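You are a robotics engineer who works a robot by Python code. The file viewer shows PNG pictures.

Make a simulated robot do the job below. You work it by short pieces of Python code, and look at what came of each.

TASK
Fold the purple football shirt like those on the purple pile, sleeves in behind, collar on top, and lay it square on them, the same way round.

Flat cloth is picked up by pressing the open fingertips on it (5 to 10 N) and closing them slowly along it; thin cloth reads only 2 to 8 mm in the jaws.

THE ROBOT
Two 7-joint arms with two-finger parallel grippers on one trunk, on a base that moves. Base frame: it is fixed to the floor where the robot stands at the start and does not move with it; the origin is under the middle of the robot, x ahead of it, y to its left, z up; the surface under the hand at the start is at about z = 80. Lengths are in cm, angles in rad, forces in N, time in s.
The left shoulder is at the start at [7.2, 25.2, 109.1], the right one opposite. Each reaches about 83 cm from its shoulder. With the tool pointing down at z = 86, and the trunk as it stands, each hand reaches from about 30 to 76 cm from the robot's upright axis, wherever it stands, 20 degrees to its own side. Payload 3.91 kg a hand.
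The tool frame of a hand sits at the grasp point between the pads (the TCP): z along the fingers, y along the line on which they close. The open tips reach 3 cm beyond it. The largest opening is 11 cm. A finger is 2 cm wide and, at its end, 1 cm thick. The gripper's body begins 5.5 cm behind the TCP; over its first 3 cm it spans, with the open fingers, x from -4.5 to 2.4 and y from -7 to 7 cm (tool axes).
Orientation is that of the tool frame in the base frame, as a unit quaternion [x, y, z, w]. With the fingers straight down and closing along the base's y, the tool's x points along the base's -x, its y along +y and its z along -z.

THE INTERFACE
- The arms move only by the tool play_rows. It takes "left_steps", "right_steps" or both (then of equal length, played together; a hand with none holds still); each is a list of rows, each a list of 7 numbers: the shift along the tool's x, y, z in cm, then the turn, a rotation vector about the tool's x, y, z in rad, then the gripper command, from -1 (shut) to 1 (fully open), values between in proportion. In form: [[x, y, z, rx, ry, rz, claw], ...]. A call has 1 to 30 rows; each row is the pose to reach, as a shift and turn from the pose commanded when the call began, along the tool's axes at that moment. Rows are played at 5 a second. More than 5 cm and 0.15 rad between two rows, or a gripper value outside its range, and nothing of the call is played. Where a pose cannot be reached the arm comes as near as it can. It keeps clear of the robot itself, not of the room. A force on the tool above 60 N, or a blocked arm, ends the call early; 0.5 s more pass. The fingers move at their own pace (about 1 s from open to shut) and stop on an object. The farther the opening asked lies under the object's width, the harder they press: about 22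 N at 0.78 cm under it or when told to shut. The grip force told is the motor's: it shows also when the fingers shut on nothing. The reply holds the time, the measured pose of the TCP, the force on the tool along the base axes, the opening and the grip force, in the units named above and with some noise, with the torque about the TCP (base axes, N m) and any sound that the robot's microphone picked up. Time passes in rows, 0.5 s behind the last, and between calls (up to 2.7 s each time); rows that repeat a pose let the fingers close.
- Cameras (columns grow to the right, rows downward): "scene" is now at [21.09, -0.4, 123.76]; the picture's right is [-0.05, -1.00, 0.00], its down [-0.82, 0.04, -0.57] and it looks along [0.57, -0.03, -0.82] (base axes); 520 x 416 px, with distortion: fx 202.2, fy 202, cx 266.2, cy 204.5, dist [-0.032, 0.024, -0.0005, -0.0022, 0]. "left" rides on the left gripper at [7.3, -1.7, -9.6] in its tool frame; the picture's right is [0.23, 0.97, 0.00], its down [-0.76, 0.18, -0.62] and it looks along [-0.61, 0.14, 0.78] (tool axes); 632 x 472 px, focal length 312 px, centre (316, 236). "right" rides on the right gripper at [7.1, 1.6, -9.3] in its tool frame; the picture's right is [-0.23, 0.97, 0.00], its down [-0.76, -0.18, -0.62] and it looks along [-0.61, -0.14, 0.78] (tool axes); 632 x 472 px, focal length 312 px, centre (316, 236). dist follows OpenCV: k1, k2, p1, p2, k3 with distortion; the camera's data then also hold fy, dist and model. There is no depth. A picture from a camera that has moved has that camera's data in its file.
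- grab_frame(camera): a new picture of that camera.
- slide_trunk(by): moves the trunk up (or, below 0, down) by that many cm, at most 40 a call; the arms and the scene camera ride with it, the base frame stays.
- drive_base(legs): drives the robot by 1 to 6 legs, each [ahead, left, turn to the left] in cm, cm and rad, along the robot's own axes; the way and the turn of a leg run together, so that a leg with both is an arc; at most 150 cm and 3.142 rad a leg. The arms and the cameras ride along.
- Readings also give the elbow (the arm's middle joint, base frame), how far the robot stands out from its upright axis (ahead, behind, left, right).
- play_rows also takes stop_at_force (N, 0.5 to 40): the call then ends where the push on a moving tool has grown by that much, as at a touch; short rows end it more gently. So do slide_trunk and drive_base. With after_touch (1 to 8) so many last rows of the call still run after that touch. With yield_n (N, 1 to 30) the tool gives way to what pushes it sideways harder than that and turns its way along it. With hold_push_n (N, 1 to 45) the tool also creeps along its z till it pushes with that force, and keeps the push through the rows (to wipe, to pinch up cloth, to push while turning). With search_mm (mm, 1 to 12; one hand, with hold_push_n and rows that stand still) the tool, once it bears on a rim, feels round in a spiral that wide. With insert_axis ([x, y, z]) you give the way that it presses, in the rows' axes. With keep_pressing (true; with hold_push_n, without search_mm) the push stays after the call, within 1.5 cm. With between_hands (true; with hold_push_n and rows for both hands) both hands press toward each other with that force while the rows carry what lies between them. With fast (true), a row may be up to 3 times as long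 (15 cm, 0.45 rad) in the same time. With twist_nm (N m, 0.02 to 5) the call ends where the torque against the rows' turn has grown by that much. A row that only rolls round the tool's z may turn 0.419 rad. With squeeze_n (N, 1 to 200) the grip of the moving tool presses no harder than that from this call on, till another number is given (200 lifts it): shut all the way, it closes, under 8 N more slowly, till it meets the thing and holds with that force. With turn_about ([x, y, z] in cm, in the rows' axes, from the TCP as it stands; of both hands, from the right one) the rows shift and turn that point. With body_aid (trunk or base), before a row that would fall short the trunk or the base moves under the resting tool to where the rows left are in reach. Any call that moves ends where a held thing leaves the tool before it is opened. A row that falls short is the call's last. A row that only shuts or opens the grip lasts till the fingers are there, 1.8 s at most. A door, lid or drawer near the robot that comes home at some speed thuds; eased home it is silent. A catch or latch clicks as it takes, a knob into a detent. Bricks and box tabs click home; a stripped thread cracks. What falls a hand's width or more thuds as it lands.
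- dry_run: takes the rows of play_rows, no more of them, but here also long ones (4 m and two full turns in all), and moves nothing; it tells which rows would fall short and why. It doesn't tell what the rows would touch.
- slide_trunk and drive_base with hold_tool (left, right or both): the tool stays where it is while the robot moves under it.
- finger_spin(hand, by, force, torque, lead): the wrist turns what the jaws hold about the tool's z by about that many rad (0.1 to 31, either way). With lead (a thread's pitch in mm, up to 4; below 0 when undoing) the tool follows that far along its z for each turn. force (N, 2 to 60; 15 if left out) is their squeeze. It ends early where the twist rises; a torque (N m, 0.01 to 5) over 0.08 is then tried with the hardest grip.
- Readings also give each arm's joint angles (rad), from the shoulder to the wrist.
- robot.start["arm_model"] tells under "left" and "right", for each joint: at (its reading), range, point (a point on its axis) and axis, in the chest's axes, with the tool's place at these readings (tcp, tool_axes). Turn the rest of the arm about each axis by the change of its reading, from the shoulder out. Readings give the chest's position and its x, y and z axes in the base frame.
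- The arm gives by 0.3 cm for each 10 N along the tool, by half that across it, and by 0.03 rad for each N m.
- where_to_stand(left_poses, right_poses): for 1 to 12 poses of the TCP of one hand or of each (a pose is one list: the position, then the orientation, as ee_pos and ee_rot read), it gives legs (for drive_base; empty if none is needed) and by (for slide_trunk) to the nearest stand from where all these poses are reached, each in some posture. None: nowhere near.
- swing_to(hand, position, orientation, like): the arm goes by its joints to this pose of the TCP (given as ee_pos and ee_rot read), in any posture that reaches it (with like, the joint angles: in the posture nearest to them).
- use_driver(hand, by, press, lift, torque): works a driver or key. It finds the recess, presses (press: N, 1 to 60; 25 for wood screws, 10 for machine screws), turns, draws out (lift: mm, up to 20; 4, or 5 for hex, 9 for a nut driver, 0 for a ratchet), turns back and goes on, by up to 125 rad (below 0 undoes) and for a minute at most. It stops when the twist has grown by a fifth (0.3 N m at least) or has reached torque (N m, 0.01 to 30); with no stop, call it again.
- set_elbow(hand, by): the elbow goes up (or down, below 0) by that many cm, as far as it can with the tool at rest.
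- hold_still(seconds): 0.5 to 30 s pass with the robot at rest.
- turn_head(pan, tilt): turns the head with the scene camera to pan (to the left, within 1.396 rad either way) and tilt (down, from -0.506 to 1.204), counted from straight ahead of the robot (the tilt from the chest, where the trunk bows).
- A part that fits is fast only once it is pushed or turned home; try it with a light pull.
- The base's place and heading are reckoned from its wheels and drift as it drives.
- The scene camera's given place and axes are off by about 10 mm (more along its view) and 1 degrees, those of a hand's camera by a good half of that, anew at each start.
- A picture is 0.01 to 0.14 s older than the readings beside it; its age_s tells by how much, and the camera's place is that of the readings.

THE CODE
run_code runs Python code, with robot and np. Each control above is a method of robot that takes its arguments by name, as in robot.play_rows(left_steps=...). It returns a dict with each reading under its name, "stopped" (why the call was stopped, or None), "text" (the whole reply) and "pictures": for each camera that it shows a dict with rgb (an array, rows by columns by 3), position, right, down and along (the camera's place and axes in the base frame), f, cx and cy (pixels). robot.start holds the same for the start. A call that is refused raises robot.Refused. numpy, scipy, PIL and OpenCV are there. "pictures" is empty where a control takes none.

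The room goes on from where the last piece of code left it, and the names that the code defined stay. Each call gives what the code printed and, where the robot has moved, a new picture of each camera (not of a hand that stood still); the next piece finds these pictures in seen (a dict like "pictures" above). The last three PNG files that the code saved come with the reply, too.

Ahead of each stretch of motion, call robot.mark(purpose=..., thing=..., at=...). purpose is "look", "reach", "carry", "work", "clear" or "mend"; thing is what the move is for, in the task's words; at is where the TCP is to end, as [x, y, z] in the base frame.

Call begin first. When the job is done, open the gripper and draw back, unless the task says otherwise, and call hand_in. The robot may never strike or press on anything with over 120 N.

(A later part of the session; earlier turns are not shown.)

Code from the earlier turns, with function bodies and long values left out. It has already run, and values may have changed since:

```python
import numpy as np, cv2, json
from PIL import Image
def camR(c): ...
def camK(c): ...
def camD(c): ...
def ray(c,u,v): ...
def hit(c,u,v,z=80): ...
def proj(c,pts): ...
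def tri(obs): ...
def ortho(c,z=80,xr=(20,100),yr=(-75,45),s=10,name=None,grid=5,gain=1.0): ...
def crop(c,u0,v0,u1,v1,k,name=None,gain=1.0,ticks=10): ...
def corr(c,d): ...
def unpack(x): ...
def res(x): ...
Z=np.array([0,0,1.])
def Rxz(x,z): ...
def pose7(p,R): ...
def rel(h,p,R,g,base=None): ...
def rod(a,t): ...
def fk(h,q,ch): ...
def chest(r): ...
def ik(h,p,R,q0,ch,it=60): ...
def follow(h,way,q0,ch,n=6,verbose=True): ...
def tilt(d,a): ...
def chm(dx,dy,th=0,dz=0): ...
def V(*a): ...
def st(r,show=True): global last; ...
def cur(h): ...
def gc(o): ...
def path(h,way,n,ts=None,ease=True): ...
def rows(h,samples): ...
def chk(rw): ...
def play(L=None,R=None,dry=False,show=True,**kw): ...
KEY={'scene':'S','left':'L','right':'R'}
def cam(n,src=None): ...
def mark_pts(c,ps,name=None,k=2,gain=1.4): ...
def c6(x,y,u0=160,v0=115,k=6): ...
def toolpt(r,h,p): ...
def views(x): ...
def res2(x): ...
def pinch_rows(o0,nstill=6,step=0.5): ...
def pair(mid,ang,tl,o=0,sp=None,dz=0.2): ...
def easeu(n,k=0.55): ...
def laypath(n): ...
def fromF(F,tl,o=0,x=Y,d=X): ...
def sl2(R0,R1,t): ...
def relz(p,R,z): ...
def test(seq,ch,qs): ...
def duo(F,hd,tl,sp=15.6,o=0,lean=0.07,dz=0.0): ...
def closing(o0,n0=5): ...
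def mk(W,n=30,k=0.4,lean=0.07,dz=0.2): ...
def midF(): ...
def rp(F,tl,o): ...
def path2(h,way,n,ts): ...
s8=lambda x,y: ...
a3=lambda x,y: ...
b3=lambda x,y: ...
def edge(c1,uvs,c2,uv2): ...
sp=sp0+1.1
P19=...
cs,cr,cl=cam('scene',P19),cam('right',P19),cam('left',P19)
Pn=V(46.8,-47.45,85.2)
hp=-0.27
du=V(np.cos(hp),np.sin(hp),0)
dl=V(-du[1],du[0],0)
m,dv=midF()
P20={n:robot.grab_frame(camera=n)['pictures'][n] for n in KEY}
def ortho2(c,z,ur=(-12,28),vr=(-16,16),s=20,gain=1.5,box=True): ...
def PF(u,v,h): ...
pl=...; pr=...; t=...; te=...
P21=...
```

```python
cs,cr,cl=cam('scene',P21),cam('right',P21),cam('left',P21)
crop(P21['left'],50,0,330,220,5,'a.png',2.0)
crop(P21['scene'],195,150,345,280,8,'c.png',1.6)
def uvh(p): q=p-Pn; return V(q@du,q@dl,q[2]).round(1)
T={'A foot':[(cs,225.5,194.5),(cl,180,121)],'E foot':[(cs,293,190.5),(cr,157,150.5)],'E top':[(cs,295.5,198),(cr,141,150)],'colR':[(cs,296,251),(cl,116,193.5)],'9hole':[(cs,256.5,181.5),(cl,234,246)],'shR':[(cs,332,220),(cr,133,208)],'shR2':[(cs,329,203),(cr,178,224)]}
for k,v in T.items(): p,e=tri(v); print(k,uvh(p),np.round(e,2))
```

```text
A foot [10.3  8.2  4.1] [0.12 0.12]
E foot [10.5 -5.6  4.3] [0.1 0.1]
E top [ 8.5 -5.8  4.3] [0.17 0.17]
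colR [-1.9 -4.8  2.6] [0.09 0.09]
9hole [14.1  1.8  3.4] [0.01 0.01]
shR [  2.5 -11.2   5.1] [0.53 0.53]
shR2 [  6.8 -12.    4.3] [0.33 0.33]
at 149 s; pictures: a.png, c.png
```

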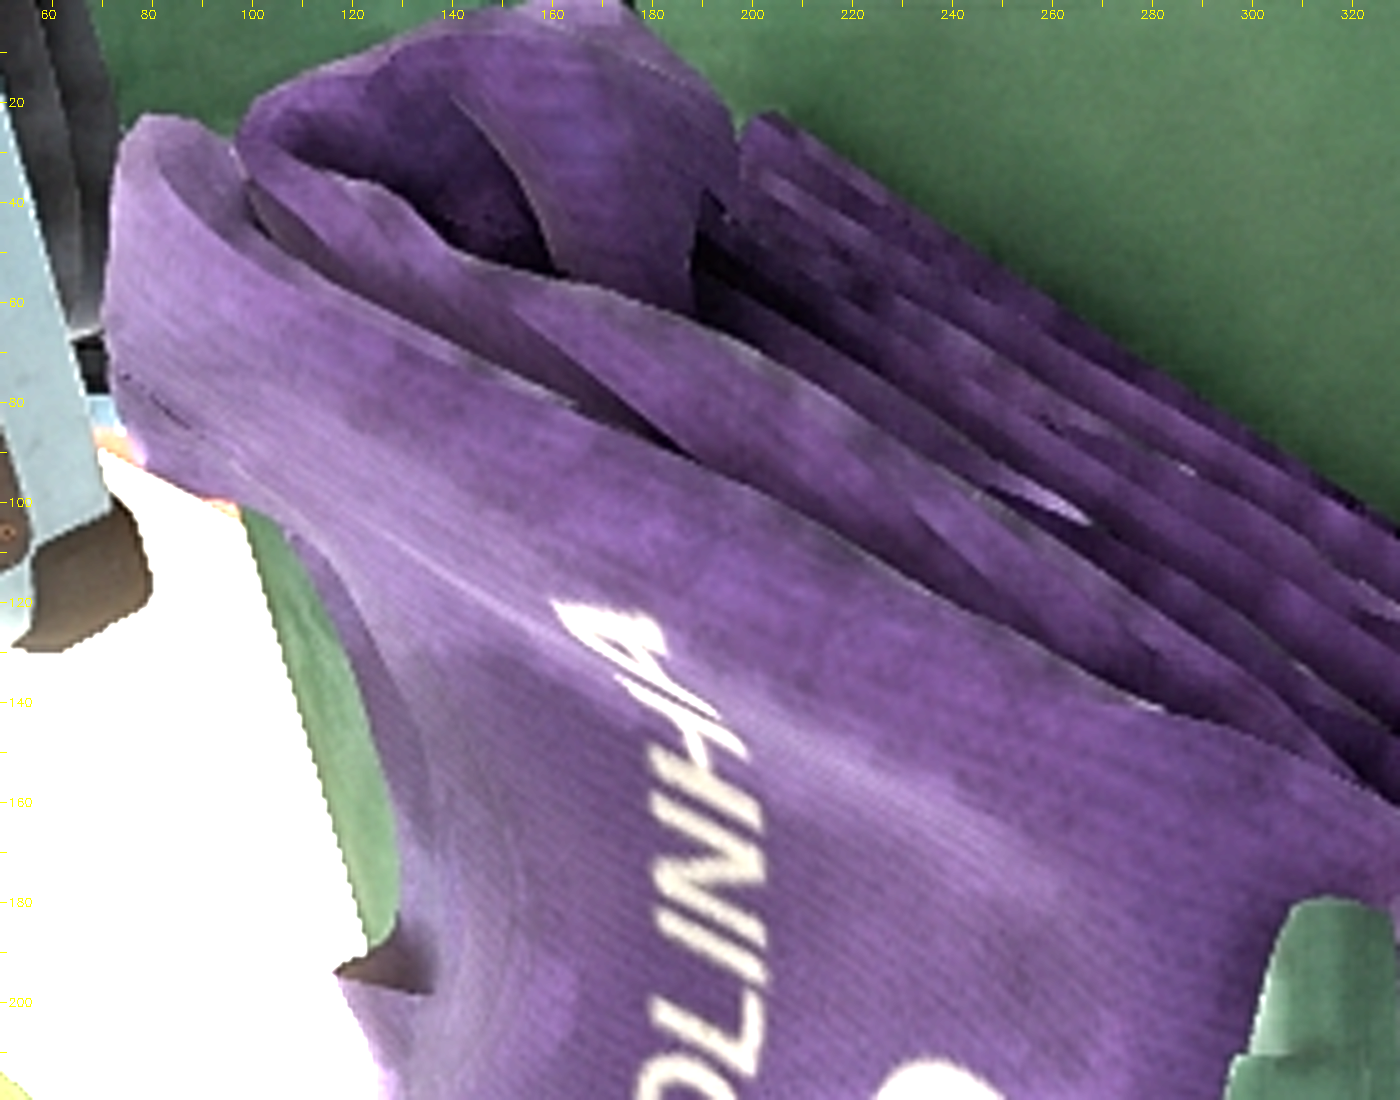

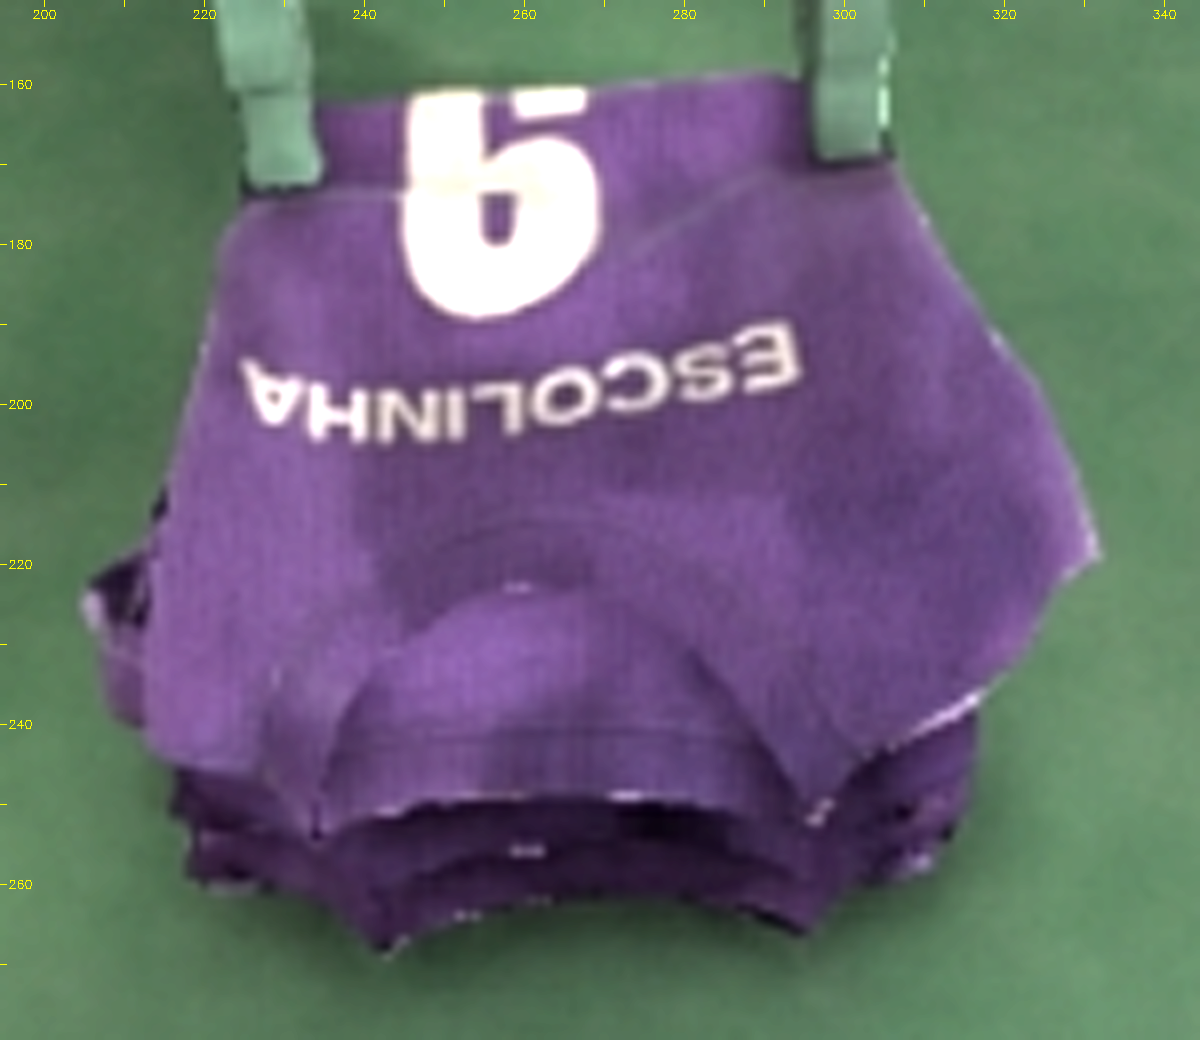

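```python
m,dv=midF(); print(uvh(m)); hd=-0.255
def dq(u,h,tl,o,v=-0.25): return duo(PF(u,v,h),hd,tl,sp,o,dz=0.1)
q=[dq(18.1,2.4,-.62,2.2),dq(18.5,3.5,-.55,2.8),dq(19.4,4.7,-.45,3.4),dq(20.6,5.3,-.32,4),dq(21.6,5.2,-.19,4),dq(22.1,4.4,-.07,4),dq(22.3,3.4,0,4),dq(22.45,2.7,0,4)]
pl=[a for a,b in q]; pr=[b for a,b in q]; t=play(pl,pr,dry=True)
if 'every row' in t:
    robot.mark(purpose='work',thing='purple football shirt',at=list(map(float,dq(22.5,1.5,0,4)[0][0])))
    r=play(pl,pr,show=False)
    q=[dq(22.5,h,0,4) for h in(2.3,1.9,1.6,1.3)]
    r=play([a for a,b in q],[b for a,b in q],stop_at_force=4); print(uvh(midF()[0]))
    P22={n:robot.grab_frame(camera=n)['pictures'][n] for n in KEY}
    crop(P22['left'],0,20,420,320,3,'a.png',1.6); crop(P22['right'],0,0,420,300,3,'b.png',2.0)
    Image.fromarray(ortho2(cam('scene',P22),88.0,s=24)).save('c.png')
```

```text
[18.7 -0.3  1.9]
{'left_steps': (np.float64(1.49), np.float64(0.13)), 'right_steps': (np.float64(1.49), np.float64(0.13))}
every row is in reach
t 156.8 stopped stopped in row 4 (left hand): the force on the tool changed by as much as was asked; the commanded pose now lies on the row's line, as far along as the tool got base [11.13, -37.3, -0.26] chest [16.47, -38.55, 110.13]
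  left [ 70.5  -45.75  89.84] F [0.1, -0.4, 2.4] gap 4.01 gf 0.0 q [ 2.18  0.29 -1.72  1.27  1.72 -1.42 -0.59]
  right [ 66.39 -61.38  89.53] F [-0.2, 0.2, 1.1] gap 3.99 gf 0.4 q [ 2.23  0.3  -1.81  1.29 -1.4   1.42 -0.61]
[22.5 -0.2  1.5]
at 157 s; pictures: scene, right, left, a.png, b.png, c.png
```

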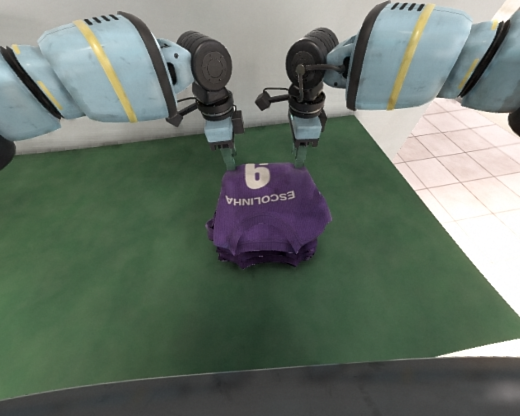

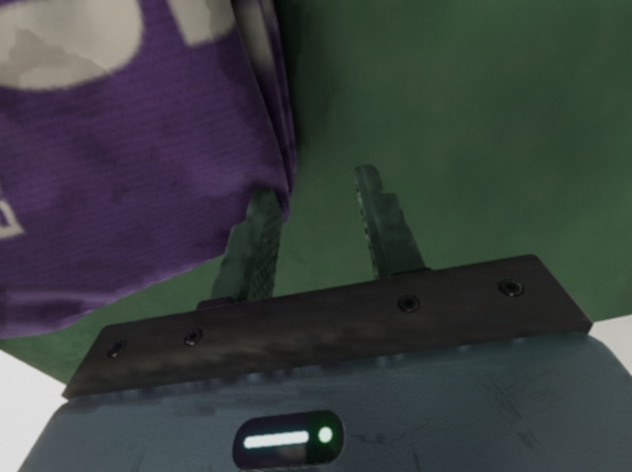

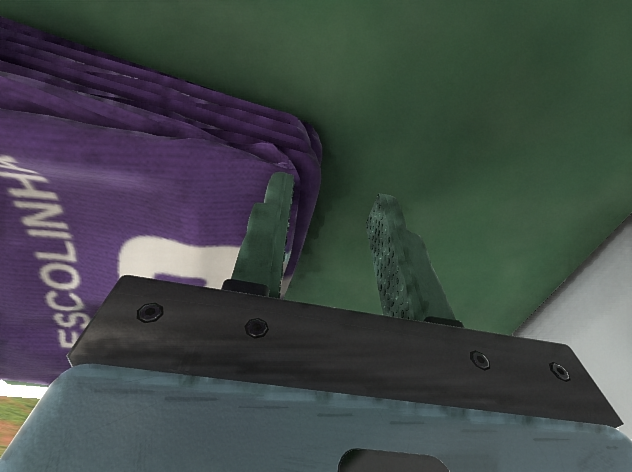

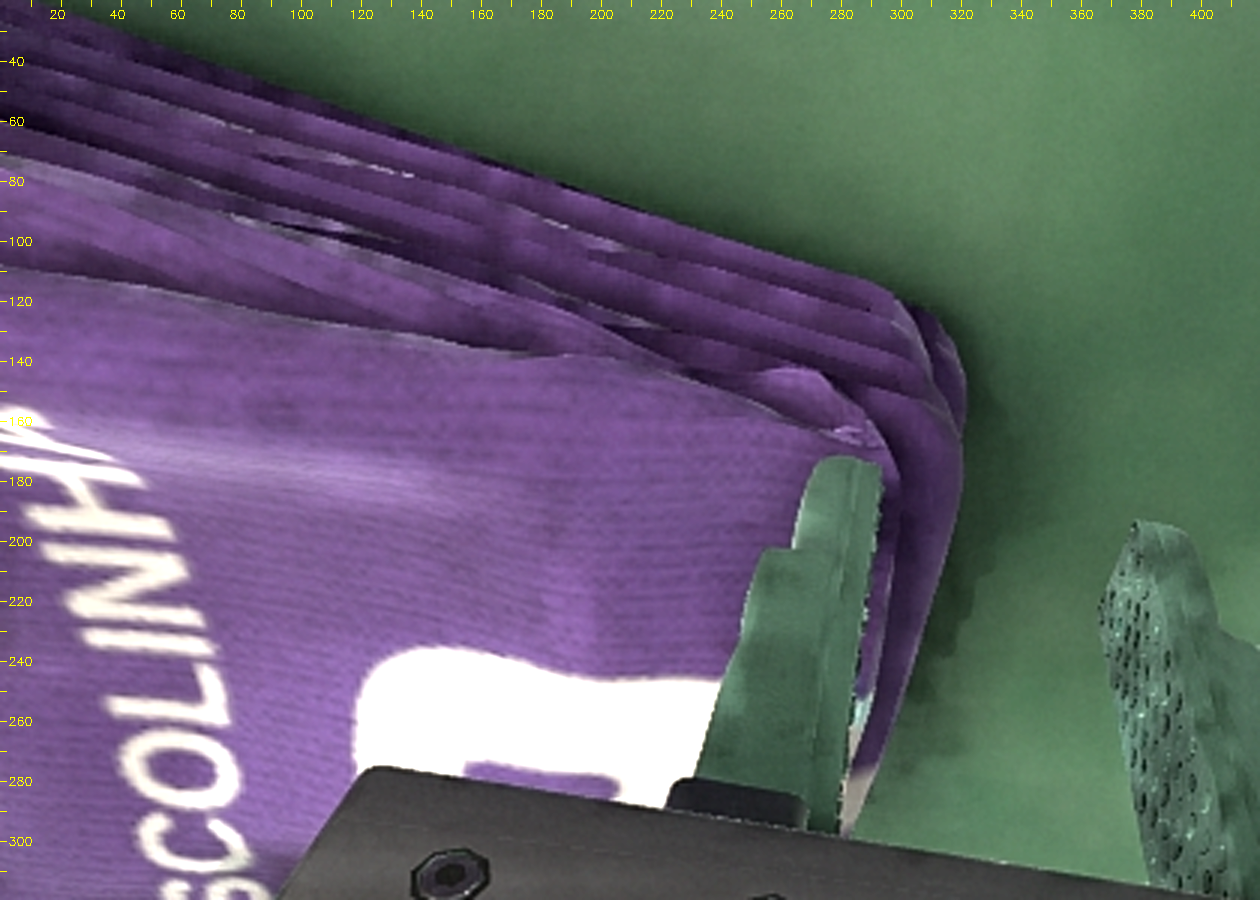

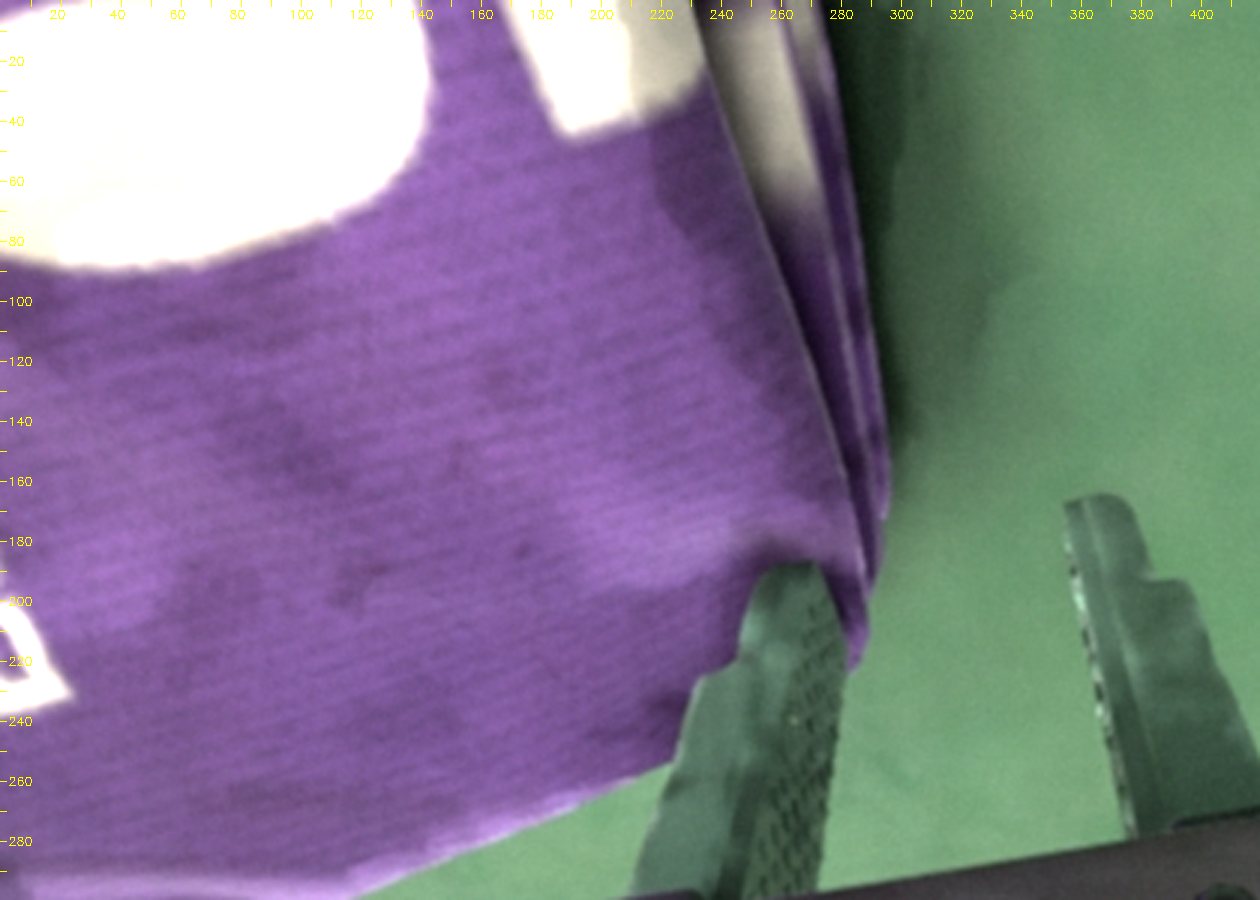

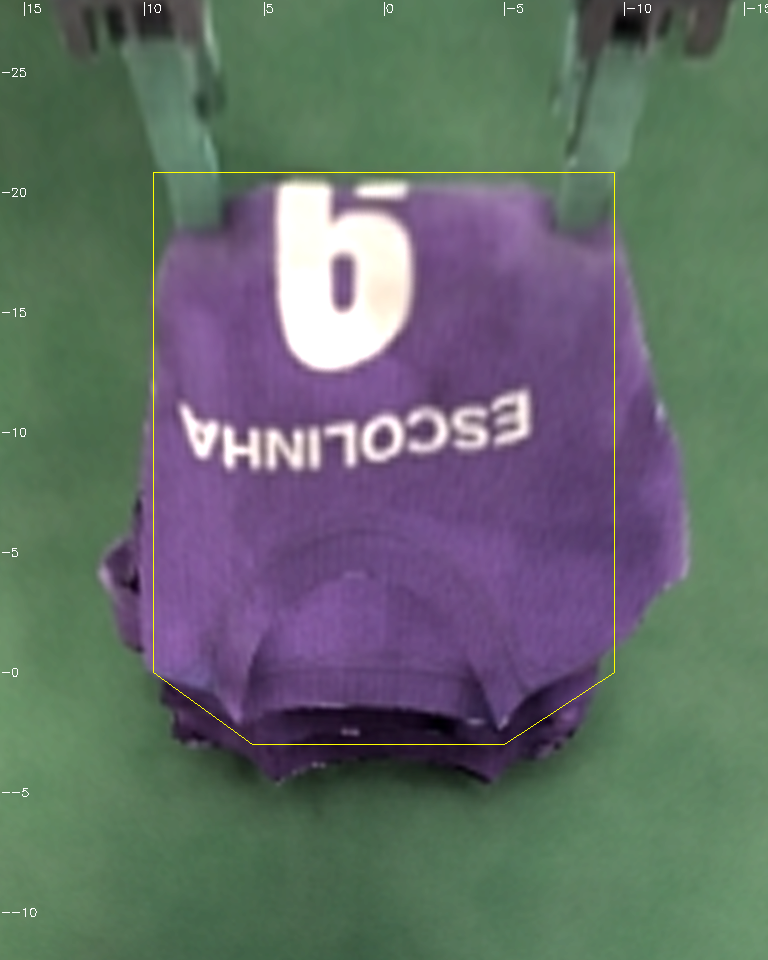

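```python
pa,Ra=cur('left'); pb,Rb=cur('right')
def both(ways,n,ts):
    return path('left',[w[0] for w in ways],n,ts=ts),path('right',[w[1] for w in ways],n,ts=ts)
def dq(u,h,tl,o,v=-0.25,s=15.4): return duo(PF(u,v,h),hd,tl,s,o,dz=0.1)
pl,pr=both([dq(21.8,5,0,4,s=sp),dq(14,7.6,0,5.3),dq(6.2,6.8,0,5.3),dq(5.4,3.4,0,5.3)],15,[.22,.52,.78,1])
t=play(pl,pr,dry=True)
if 'every row' in t:
    robot.mark(purpose='work',thing='purple football shirt',at=list(map(float,dq(5.4,1.8,0,5.3)[0][0])))
    r=play(pl,pr)
    q=[dq(5.4,h,0,5.3) for h in(2.9,2.5,2.1,1.7,1.3)]
    r=play([a for a,b in q],[b for a,b in q],stop_at_force=5); print(uvh(midF()[0]))
    P23={n:robot.grab_frame(camera=n)['pictures'][n] for n in KEY}
    crop(P23['left'],100,20,580,320,3,'a.png',1.6); crop(P23['right'],100,20,580,320,3,'b.png',2.0)
    Image.fromarray(ortho2(cam('scene',P23),87.5,s=24)).save('c.png')
```

```text
{'left_steps': (np.float64(3.14), np.float64(0.002)), 'right_steps': (np.float64(3.14), np.float64(0.001))}
every row is in reach
t 160.5 stopped None base [11.13, -37.3, -0.26] chest [16.49, -38.55, 110.12]
  left [ 53.97 -41.37  91.6 ] F [-0.5, 0.1, 0.7] gap 5.33 gf 0.1 q [ 2.27  0.5  -1.72  2.02  1.69 -1.38 -0.07]
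  right [ 49.98 -56.59  91.48] F [-0.3, -0.2, 1.0] gap 5.33 gf 0.2 q [ 2.34  0.51 -1.79  2.03 -1.43  1.39 -0.08]
t 162.4 stopped stopped in row 5 (right hand): the force on the tool changed by as much as was asked; the commanded pose now lies on the row's line, as far along as the tool got base [11.13, -37.3, -0.26] chest [16.48, -38.55, 109.96]
  left [ 53.89 -41.48  90.28] F [-0.6, 0.3, 2.1] gap 5.31 gf 0.1 q [ 2.25  0.49 -1.73  2.02  1.66 -1.36 -0.05]
  right [ 49.96 -56.55  90.32] F [-0.2, -0.1, 3.9] gap 5.33 gf 0.1 q [ 2.34  0.5  -1.83  2.03 -1.44  1.35 -0.08]
[ 5.4 -0.2  2.1]
at 162 s; pictures: scene, right, left, a.png, b.png, c.png
```

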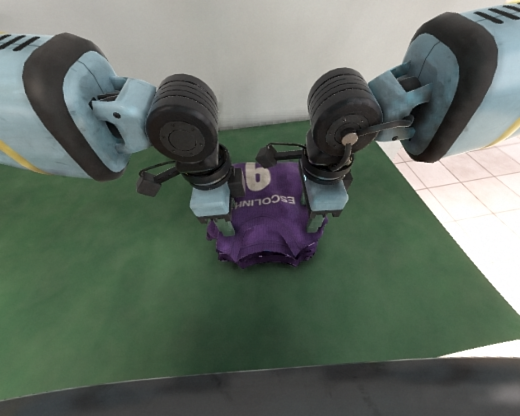

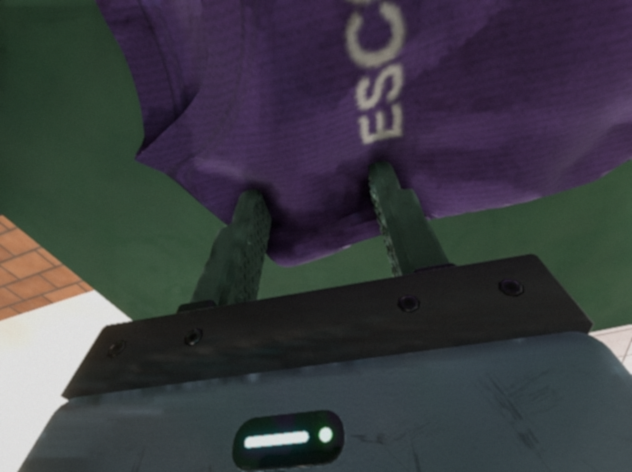

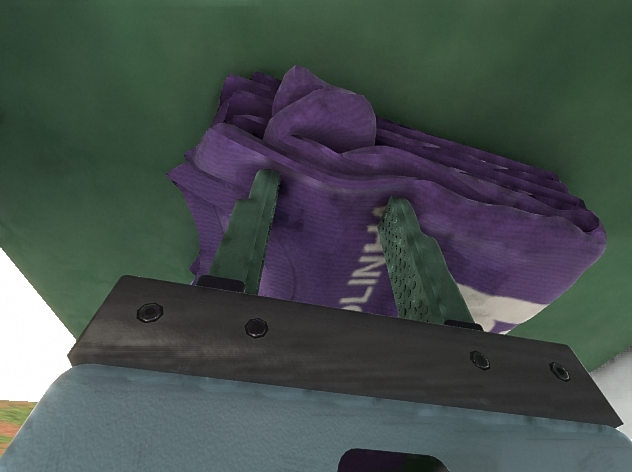

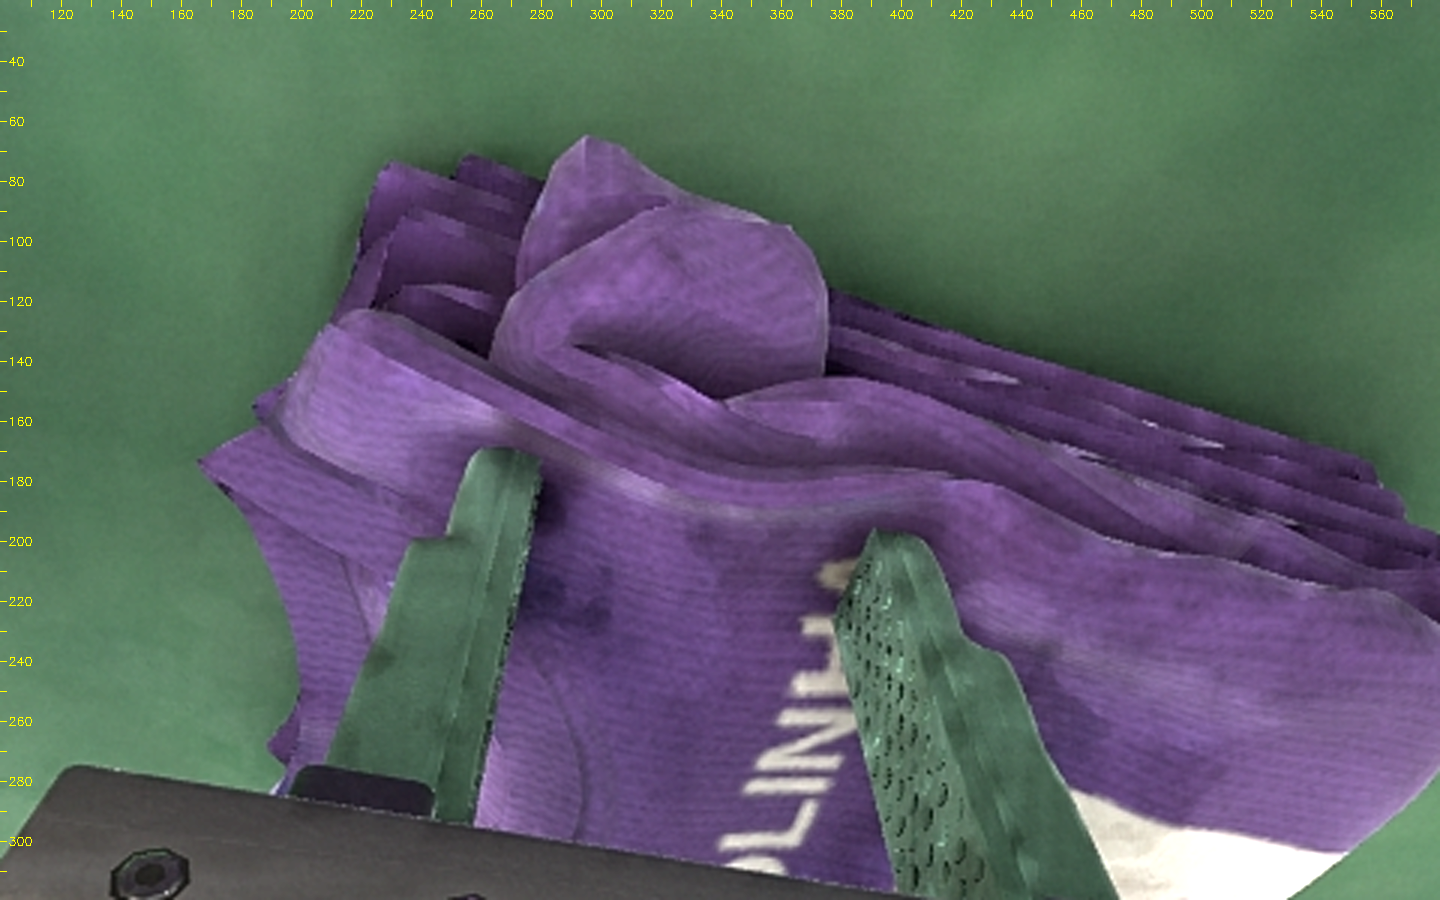

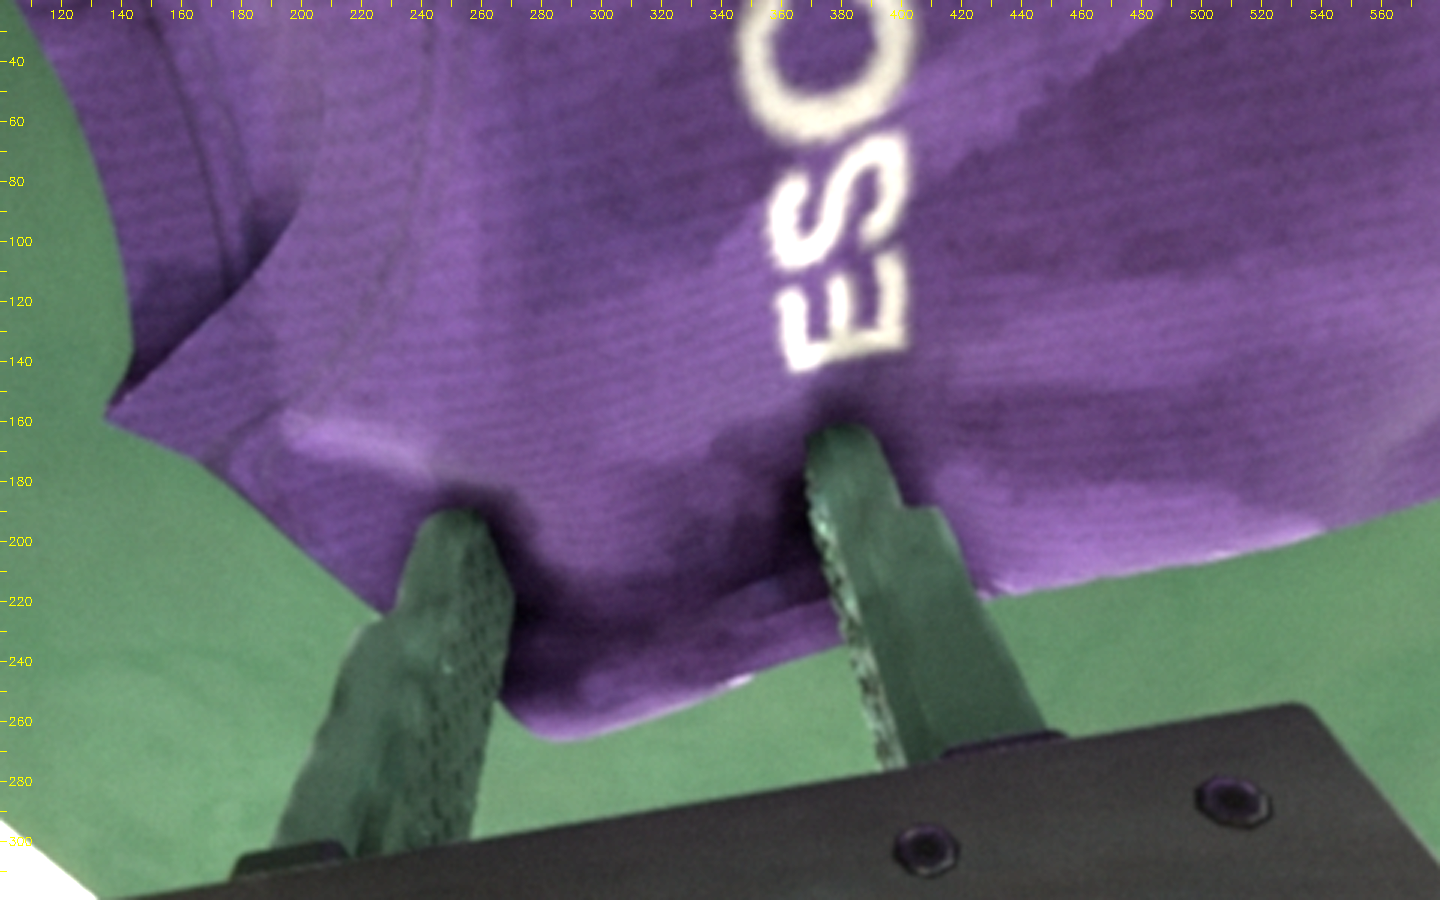

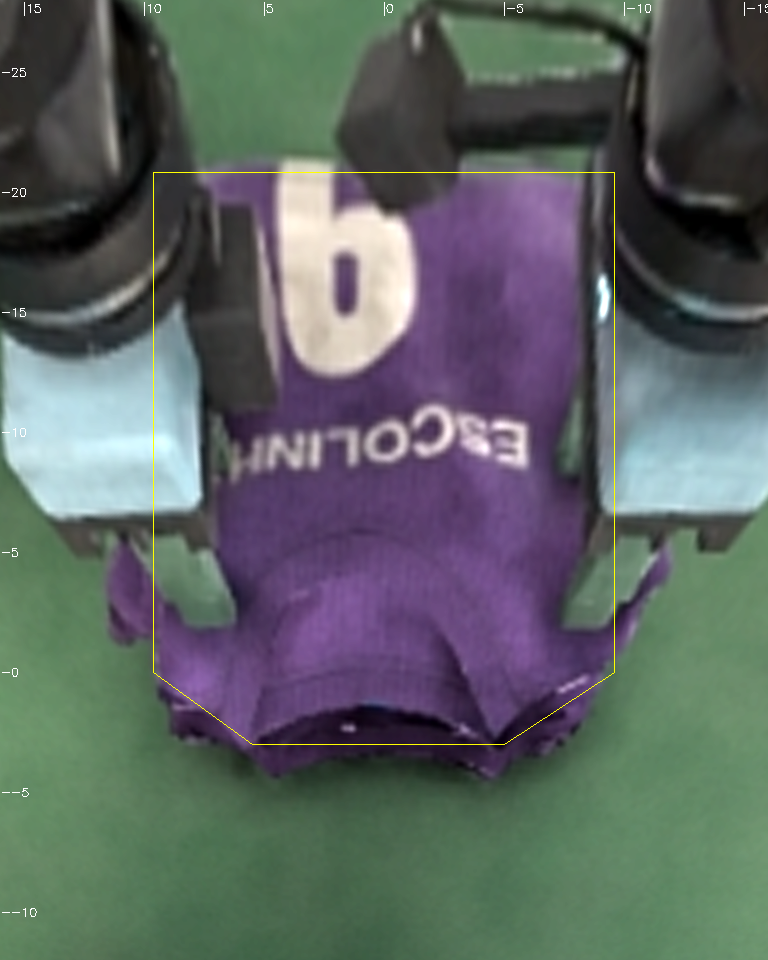

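```python
hd=-0.27
def one(u,v,h,o,lean=0.0):
    zt=-Z*np.cos(lean)+dl*np.sin(lean); return (PF(u,v,h)-3*zt,Rxz(dl,zt),o)
pa,Ra=cur('left'); pb,Rb=cur('right')
pl=path('left',[(pa+3.5*Z+.2*dl,Ra,5.3),one(4.5,10.5,7.2,3.5,-.07),one(3.6,13.6,6,2,-.1)],9,ts=[.35,.7,1])
pr=path('right',[(pb+3.5*Z,Rb,5.3),one(5.8,-9.5,7.6,4.6),one(6.3,-12,7.5,4)],9,ts=[.35,.7,1])
t=play(pl,pr,dry=True)
if 'every row' in t:
    robot.mark(purpose='work',thing='purple football shirt',at=list(map(float,pr[-1][0])))
    r=play(pl,pr)
    P24={n:robot.grab_frame(camera=n)['pictures'][n] for n in KEY}
    crop(P24['left'],100,20,580,320,3,'a.png',1.6); crop(P24['right'],100,0,580,300,3,'b.png',2.0)
    crop(P24['scene'],195,150,345,280,8,'c.png',1.6)
```

```text
{'left_steps': (np.float64(1.55), np.float64(0.012)), 'right_steps': (np.float64(1.23), np.float64(0.006))}
every row is in reach
t 165.1 stopped None base [11.13, -37.3, -0.26] chest [16.51, -38.55, 110.05]
  left [ 53.98 -35.    94.2 ] F [-0.2, -0.1, 0.5] gap 2.04 gf 0.0 q [ 2.31  0.72 -1.67  2.16  1.74 -1.42 -0.15]
  right [ 49.74 -60.75  95.54] F [0.1, 0.1, 0.3] gap 4.16 gf 0.1 q [ 2.41  0.63 -1.75  2.04 -1.34  1.46 -0.19]
at 165 s; pictures: scene, right, left, a.png, b.png, c.png
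```

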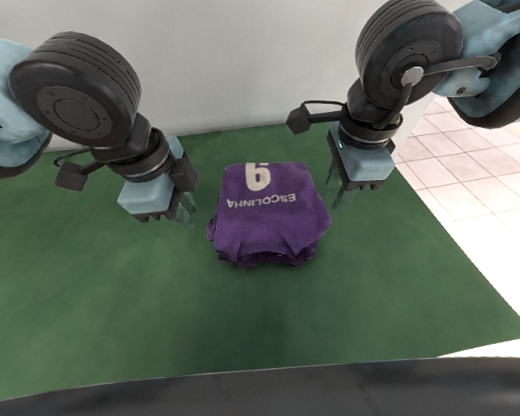

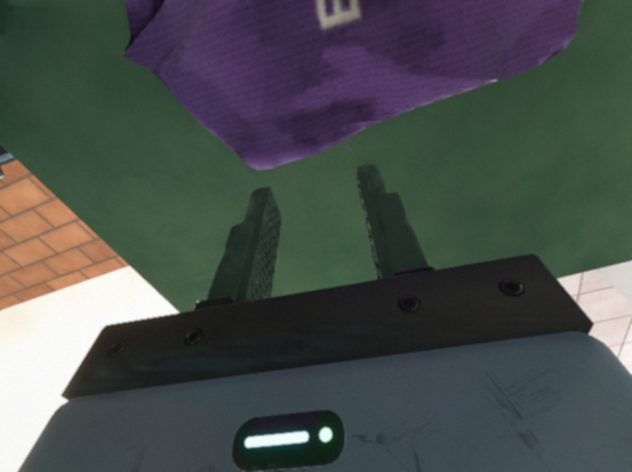

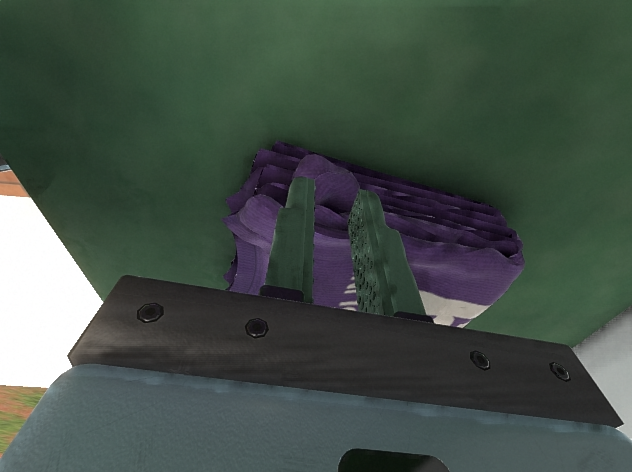

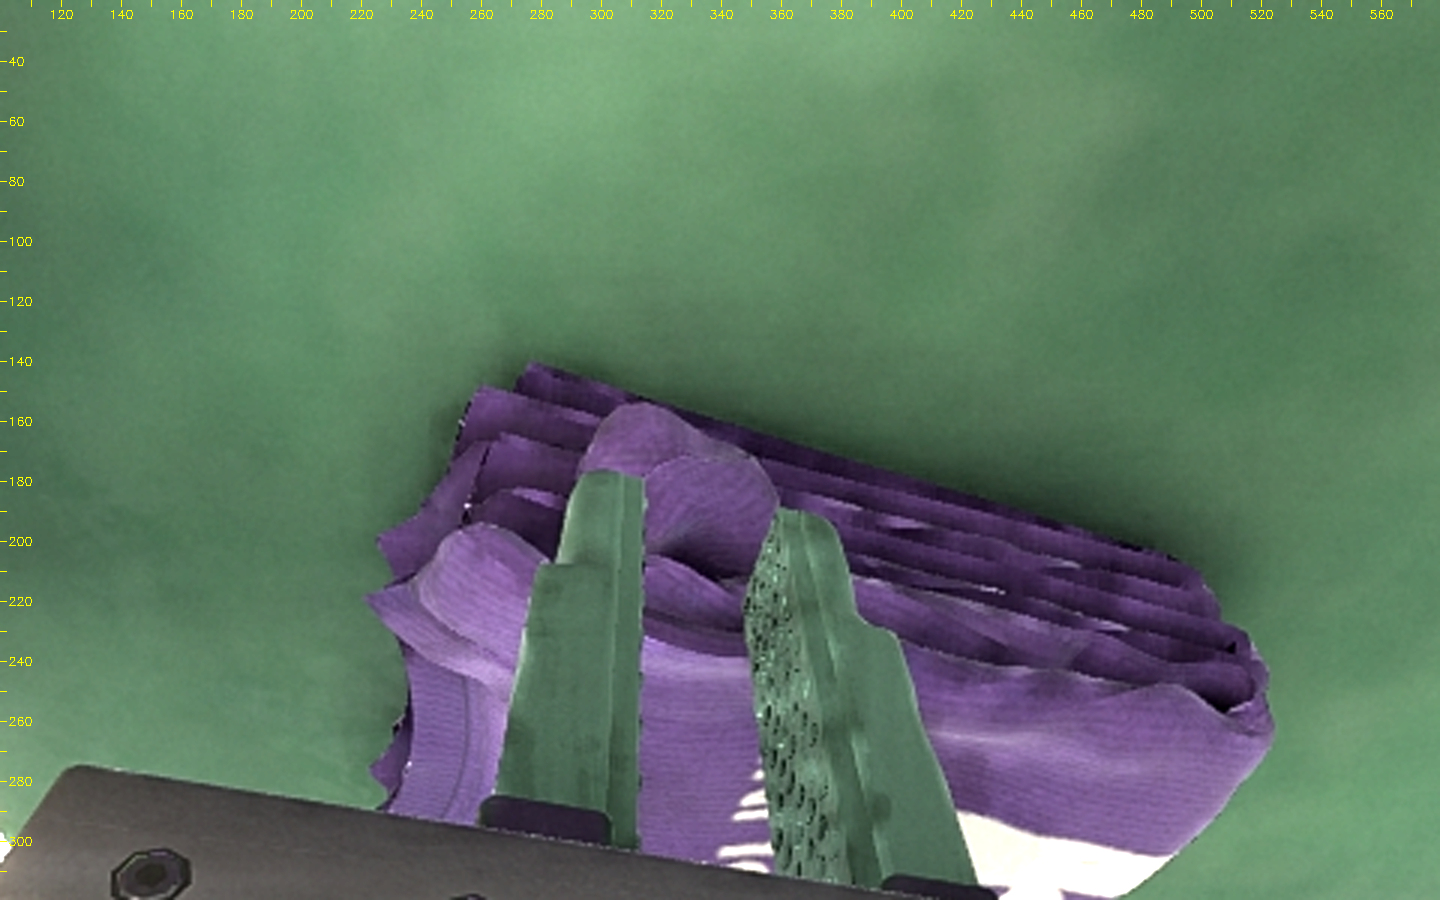

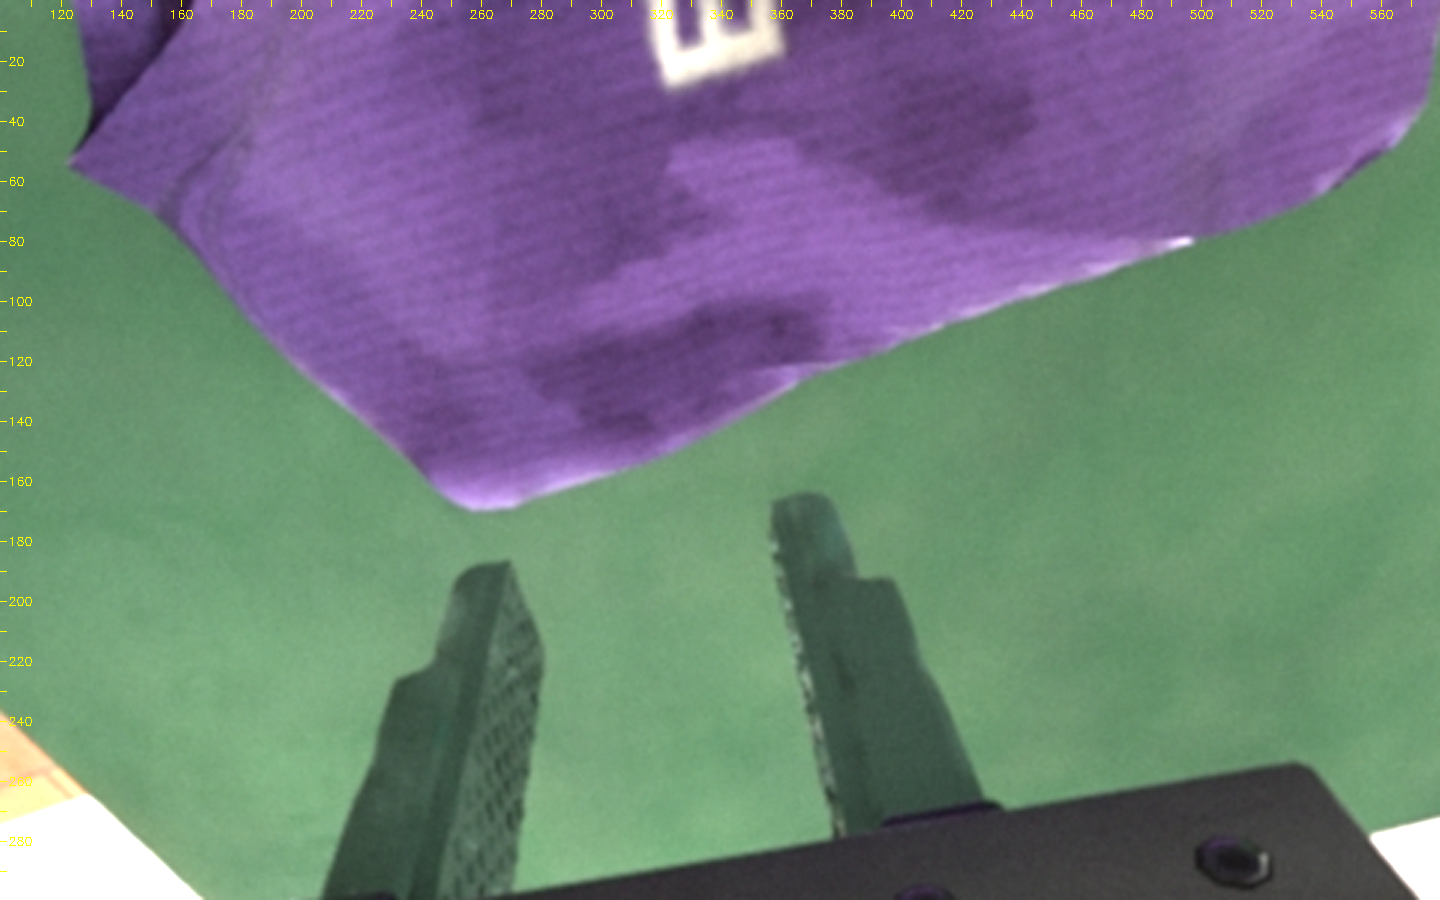

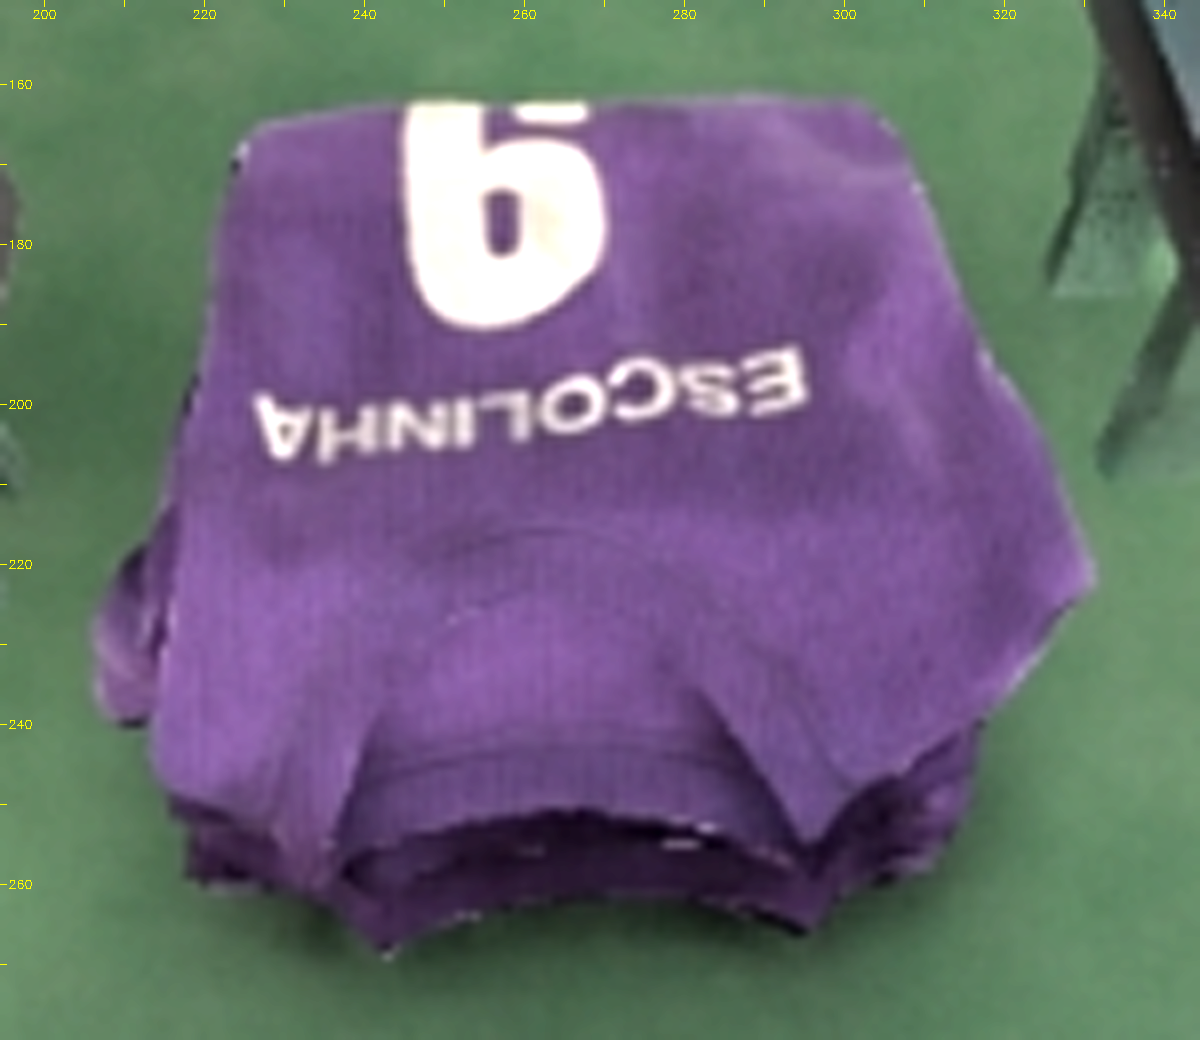

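```python
cs,cr,cl=cam('scene',P24),cam('right',P24),cam('left',P24); cl3=cam('left',P23)
T={'shR':[(cs,331,222),(cr,260,169.5)],'colR':[(cs,295.5,254.5),(cr,122,54)],'E top':[(cs,295,199.5),(cr,322,29)],'E foot':[(cs,294,193),(cr,361,16)],
'hem a':[(cs,206.5,236),(cl,313,154)],'hem a2':[(cl3,295,64.5),(cl,313,154)],'hem b':[(cs,209,222),(cl,349,171.5)],'hem b2':[(cl3,363,95),(cl,349,171.5)],
'pile bottom L':[(cl3,256,71),(cl,276,141)],'pile 2 L':[(cl3,229,74),(cl,260,148)],'pile 3':[(cl3,236,89),(cl,267,164)],'pile top L':[(cl3,240,114),(cl,270,182)],'colL':[(cs,234,259),(cl,221,219)],'shL':[(cs,214,245),(cl,260,194)]}
for k,v in T.items(): p,e=tri(v); print(k,uvh(p),np.round(e,2))
for uv in[(320,150),(370,126),(490,80),(560,50)]: print(uv,[uvh(hit(cr,*uv,85.2+h)) for h in(2,3,4)])
```

```text
shR [  3.  -11.8   3.7] [0.12 0.12]
colR [-2.3 -4.7  2.1] [0.12 0.12]
E top [ 8.1 -5.7  4.4] [0.07 0.07]
E foot [ 9.9 -5.7  4.2] [0.12 0.12]
hem a [ 3.  12.3 -0.1] [0.26 0.26]
hem a2 [ 2.5 12.3 -0.1] [0.23 0.23]
hem b [ 5.6 11.9  0.6] [0.41 0.41]
hem b2 [ 5.4 11.9  0.2] [0.05 0.05]
pile bottom L [ 0.1 10.1 -5. ] [0.04 0.04]
pile 2 L [-1.  10.2 -3.2] [0.02 0.02]
pile 3 [-0.2 10.3 -1.1] [0.03 0.03]
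pile top L [0.3 9.7 0.1] [0.02 0.02]
colL [-2.5  6.3  1.3] [0.23 0.23]
shL [ 0.1 10.   2.1] [0.19 0.19]
(320, 150) [array([  6.7, -12.1,   2. ]), array([  6.7, -11.6,   3. ]), array([  6.8, -11.2,   4. ])]
(370, 126) [array([  9.9, -11.3,   2. ]), array([  9.8, -10.9,   3. ]), array([  9.7, -10.5,   4. ])]
(490, 80) [array([ 16.7, -10.2,   2. ]), array([16.2, -9.9,  3. ]), array([15.8, -9.6,  4. ])]
(560, 50) [array([20.1, -9.5,  2. ]), array([19.4, -9.2,  3. ]), array([18.8, -8.9,  4. ])]
at 165 s; pictures: none, as the robot has not moved
```

```python
ts=[.2,.34,.48,.62,.68,.82,1]
pl=path('left',[one(3.9,14.2,1.5,1.6,-.1),one(3.9,13.9,-0.6,1.6,-.15),one(3.9,11.9,-0.4,1.6,-.15),one(3.9,10.3,0.6,1.6,-.12),one(3.9,10.2,0.7,1.6,-.12),one(3.9,13,1.5,1.6,-.1),one(3.9,15,7,1.6,-.1)],24,ts=ts,ease=False)
pr=path('right',[one(5.7,-11.4,4.3,3.5),one(5.7,-11.3,2.3,3.5,-.05),one(5.7,-11.1,0.9,3.5,-.1),one(5.7,-10.1,0.7,3.5,-.1),one(5.7,-10.0,0.7,3.5,-.1),one(5.7,-12.8,1.5,3.5,-.05),one(5.7,-14,7.5,3.5)],24,ts=ts,ease=False)
t=play(pl,pr,dry=True)
if 'every row' in t:
    robot.mark(purpose='work',thing='purple football shirt',at=list(map(float,pr[15][0])))
    r=play(pl,pr)
    P25={n:robot.grab_frame(camera=n)['pictures'][n] for n in KEY}
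    crop(P25['left'],200,120,560,340,4,'a.png',1.7); crop(P25['right'],80,0,600,220,2.5,'b.png',2.0)
    crop(P25['scene'],195,150,345,280,8,'c.png',1.6)
```

```text
{'left_steps': (np.float64(1.8), np.float64(0.015)), 'right_steps': (np.float64(1.95), np.float64(0.015))}
every row is in reach
t 170.5 stopped None base [11.13, -37.3, -0.26] chest [16.54, -38.56, 109.94]
  left [ 54.69 -33.78  95.21] F [-0.6, 0.2, 0.1] gap 1.45 gf 0.0 q [ 2.33  0.76 -1.66  2.16  1.76 -1.44 -0.2 ]
  right [ 48.59 -62.38  95.78] F [-0.1, -0.1, -0.2] gap 3.44 gf 0.0 q [ 2.44  0.69 -1.77  2.09 -1.34  1.47 -0.19]
at 171 s; pictures: scene, right, left, a.png, b.png, c.png
```

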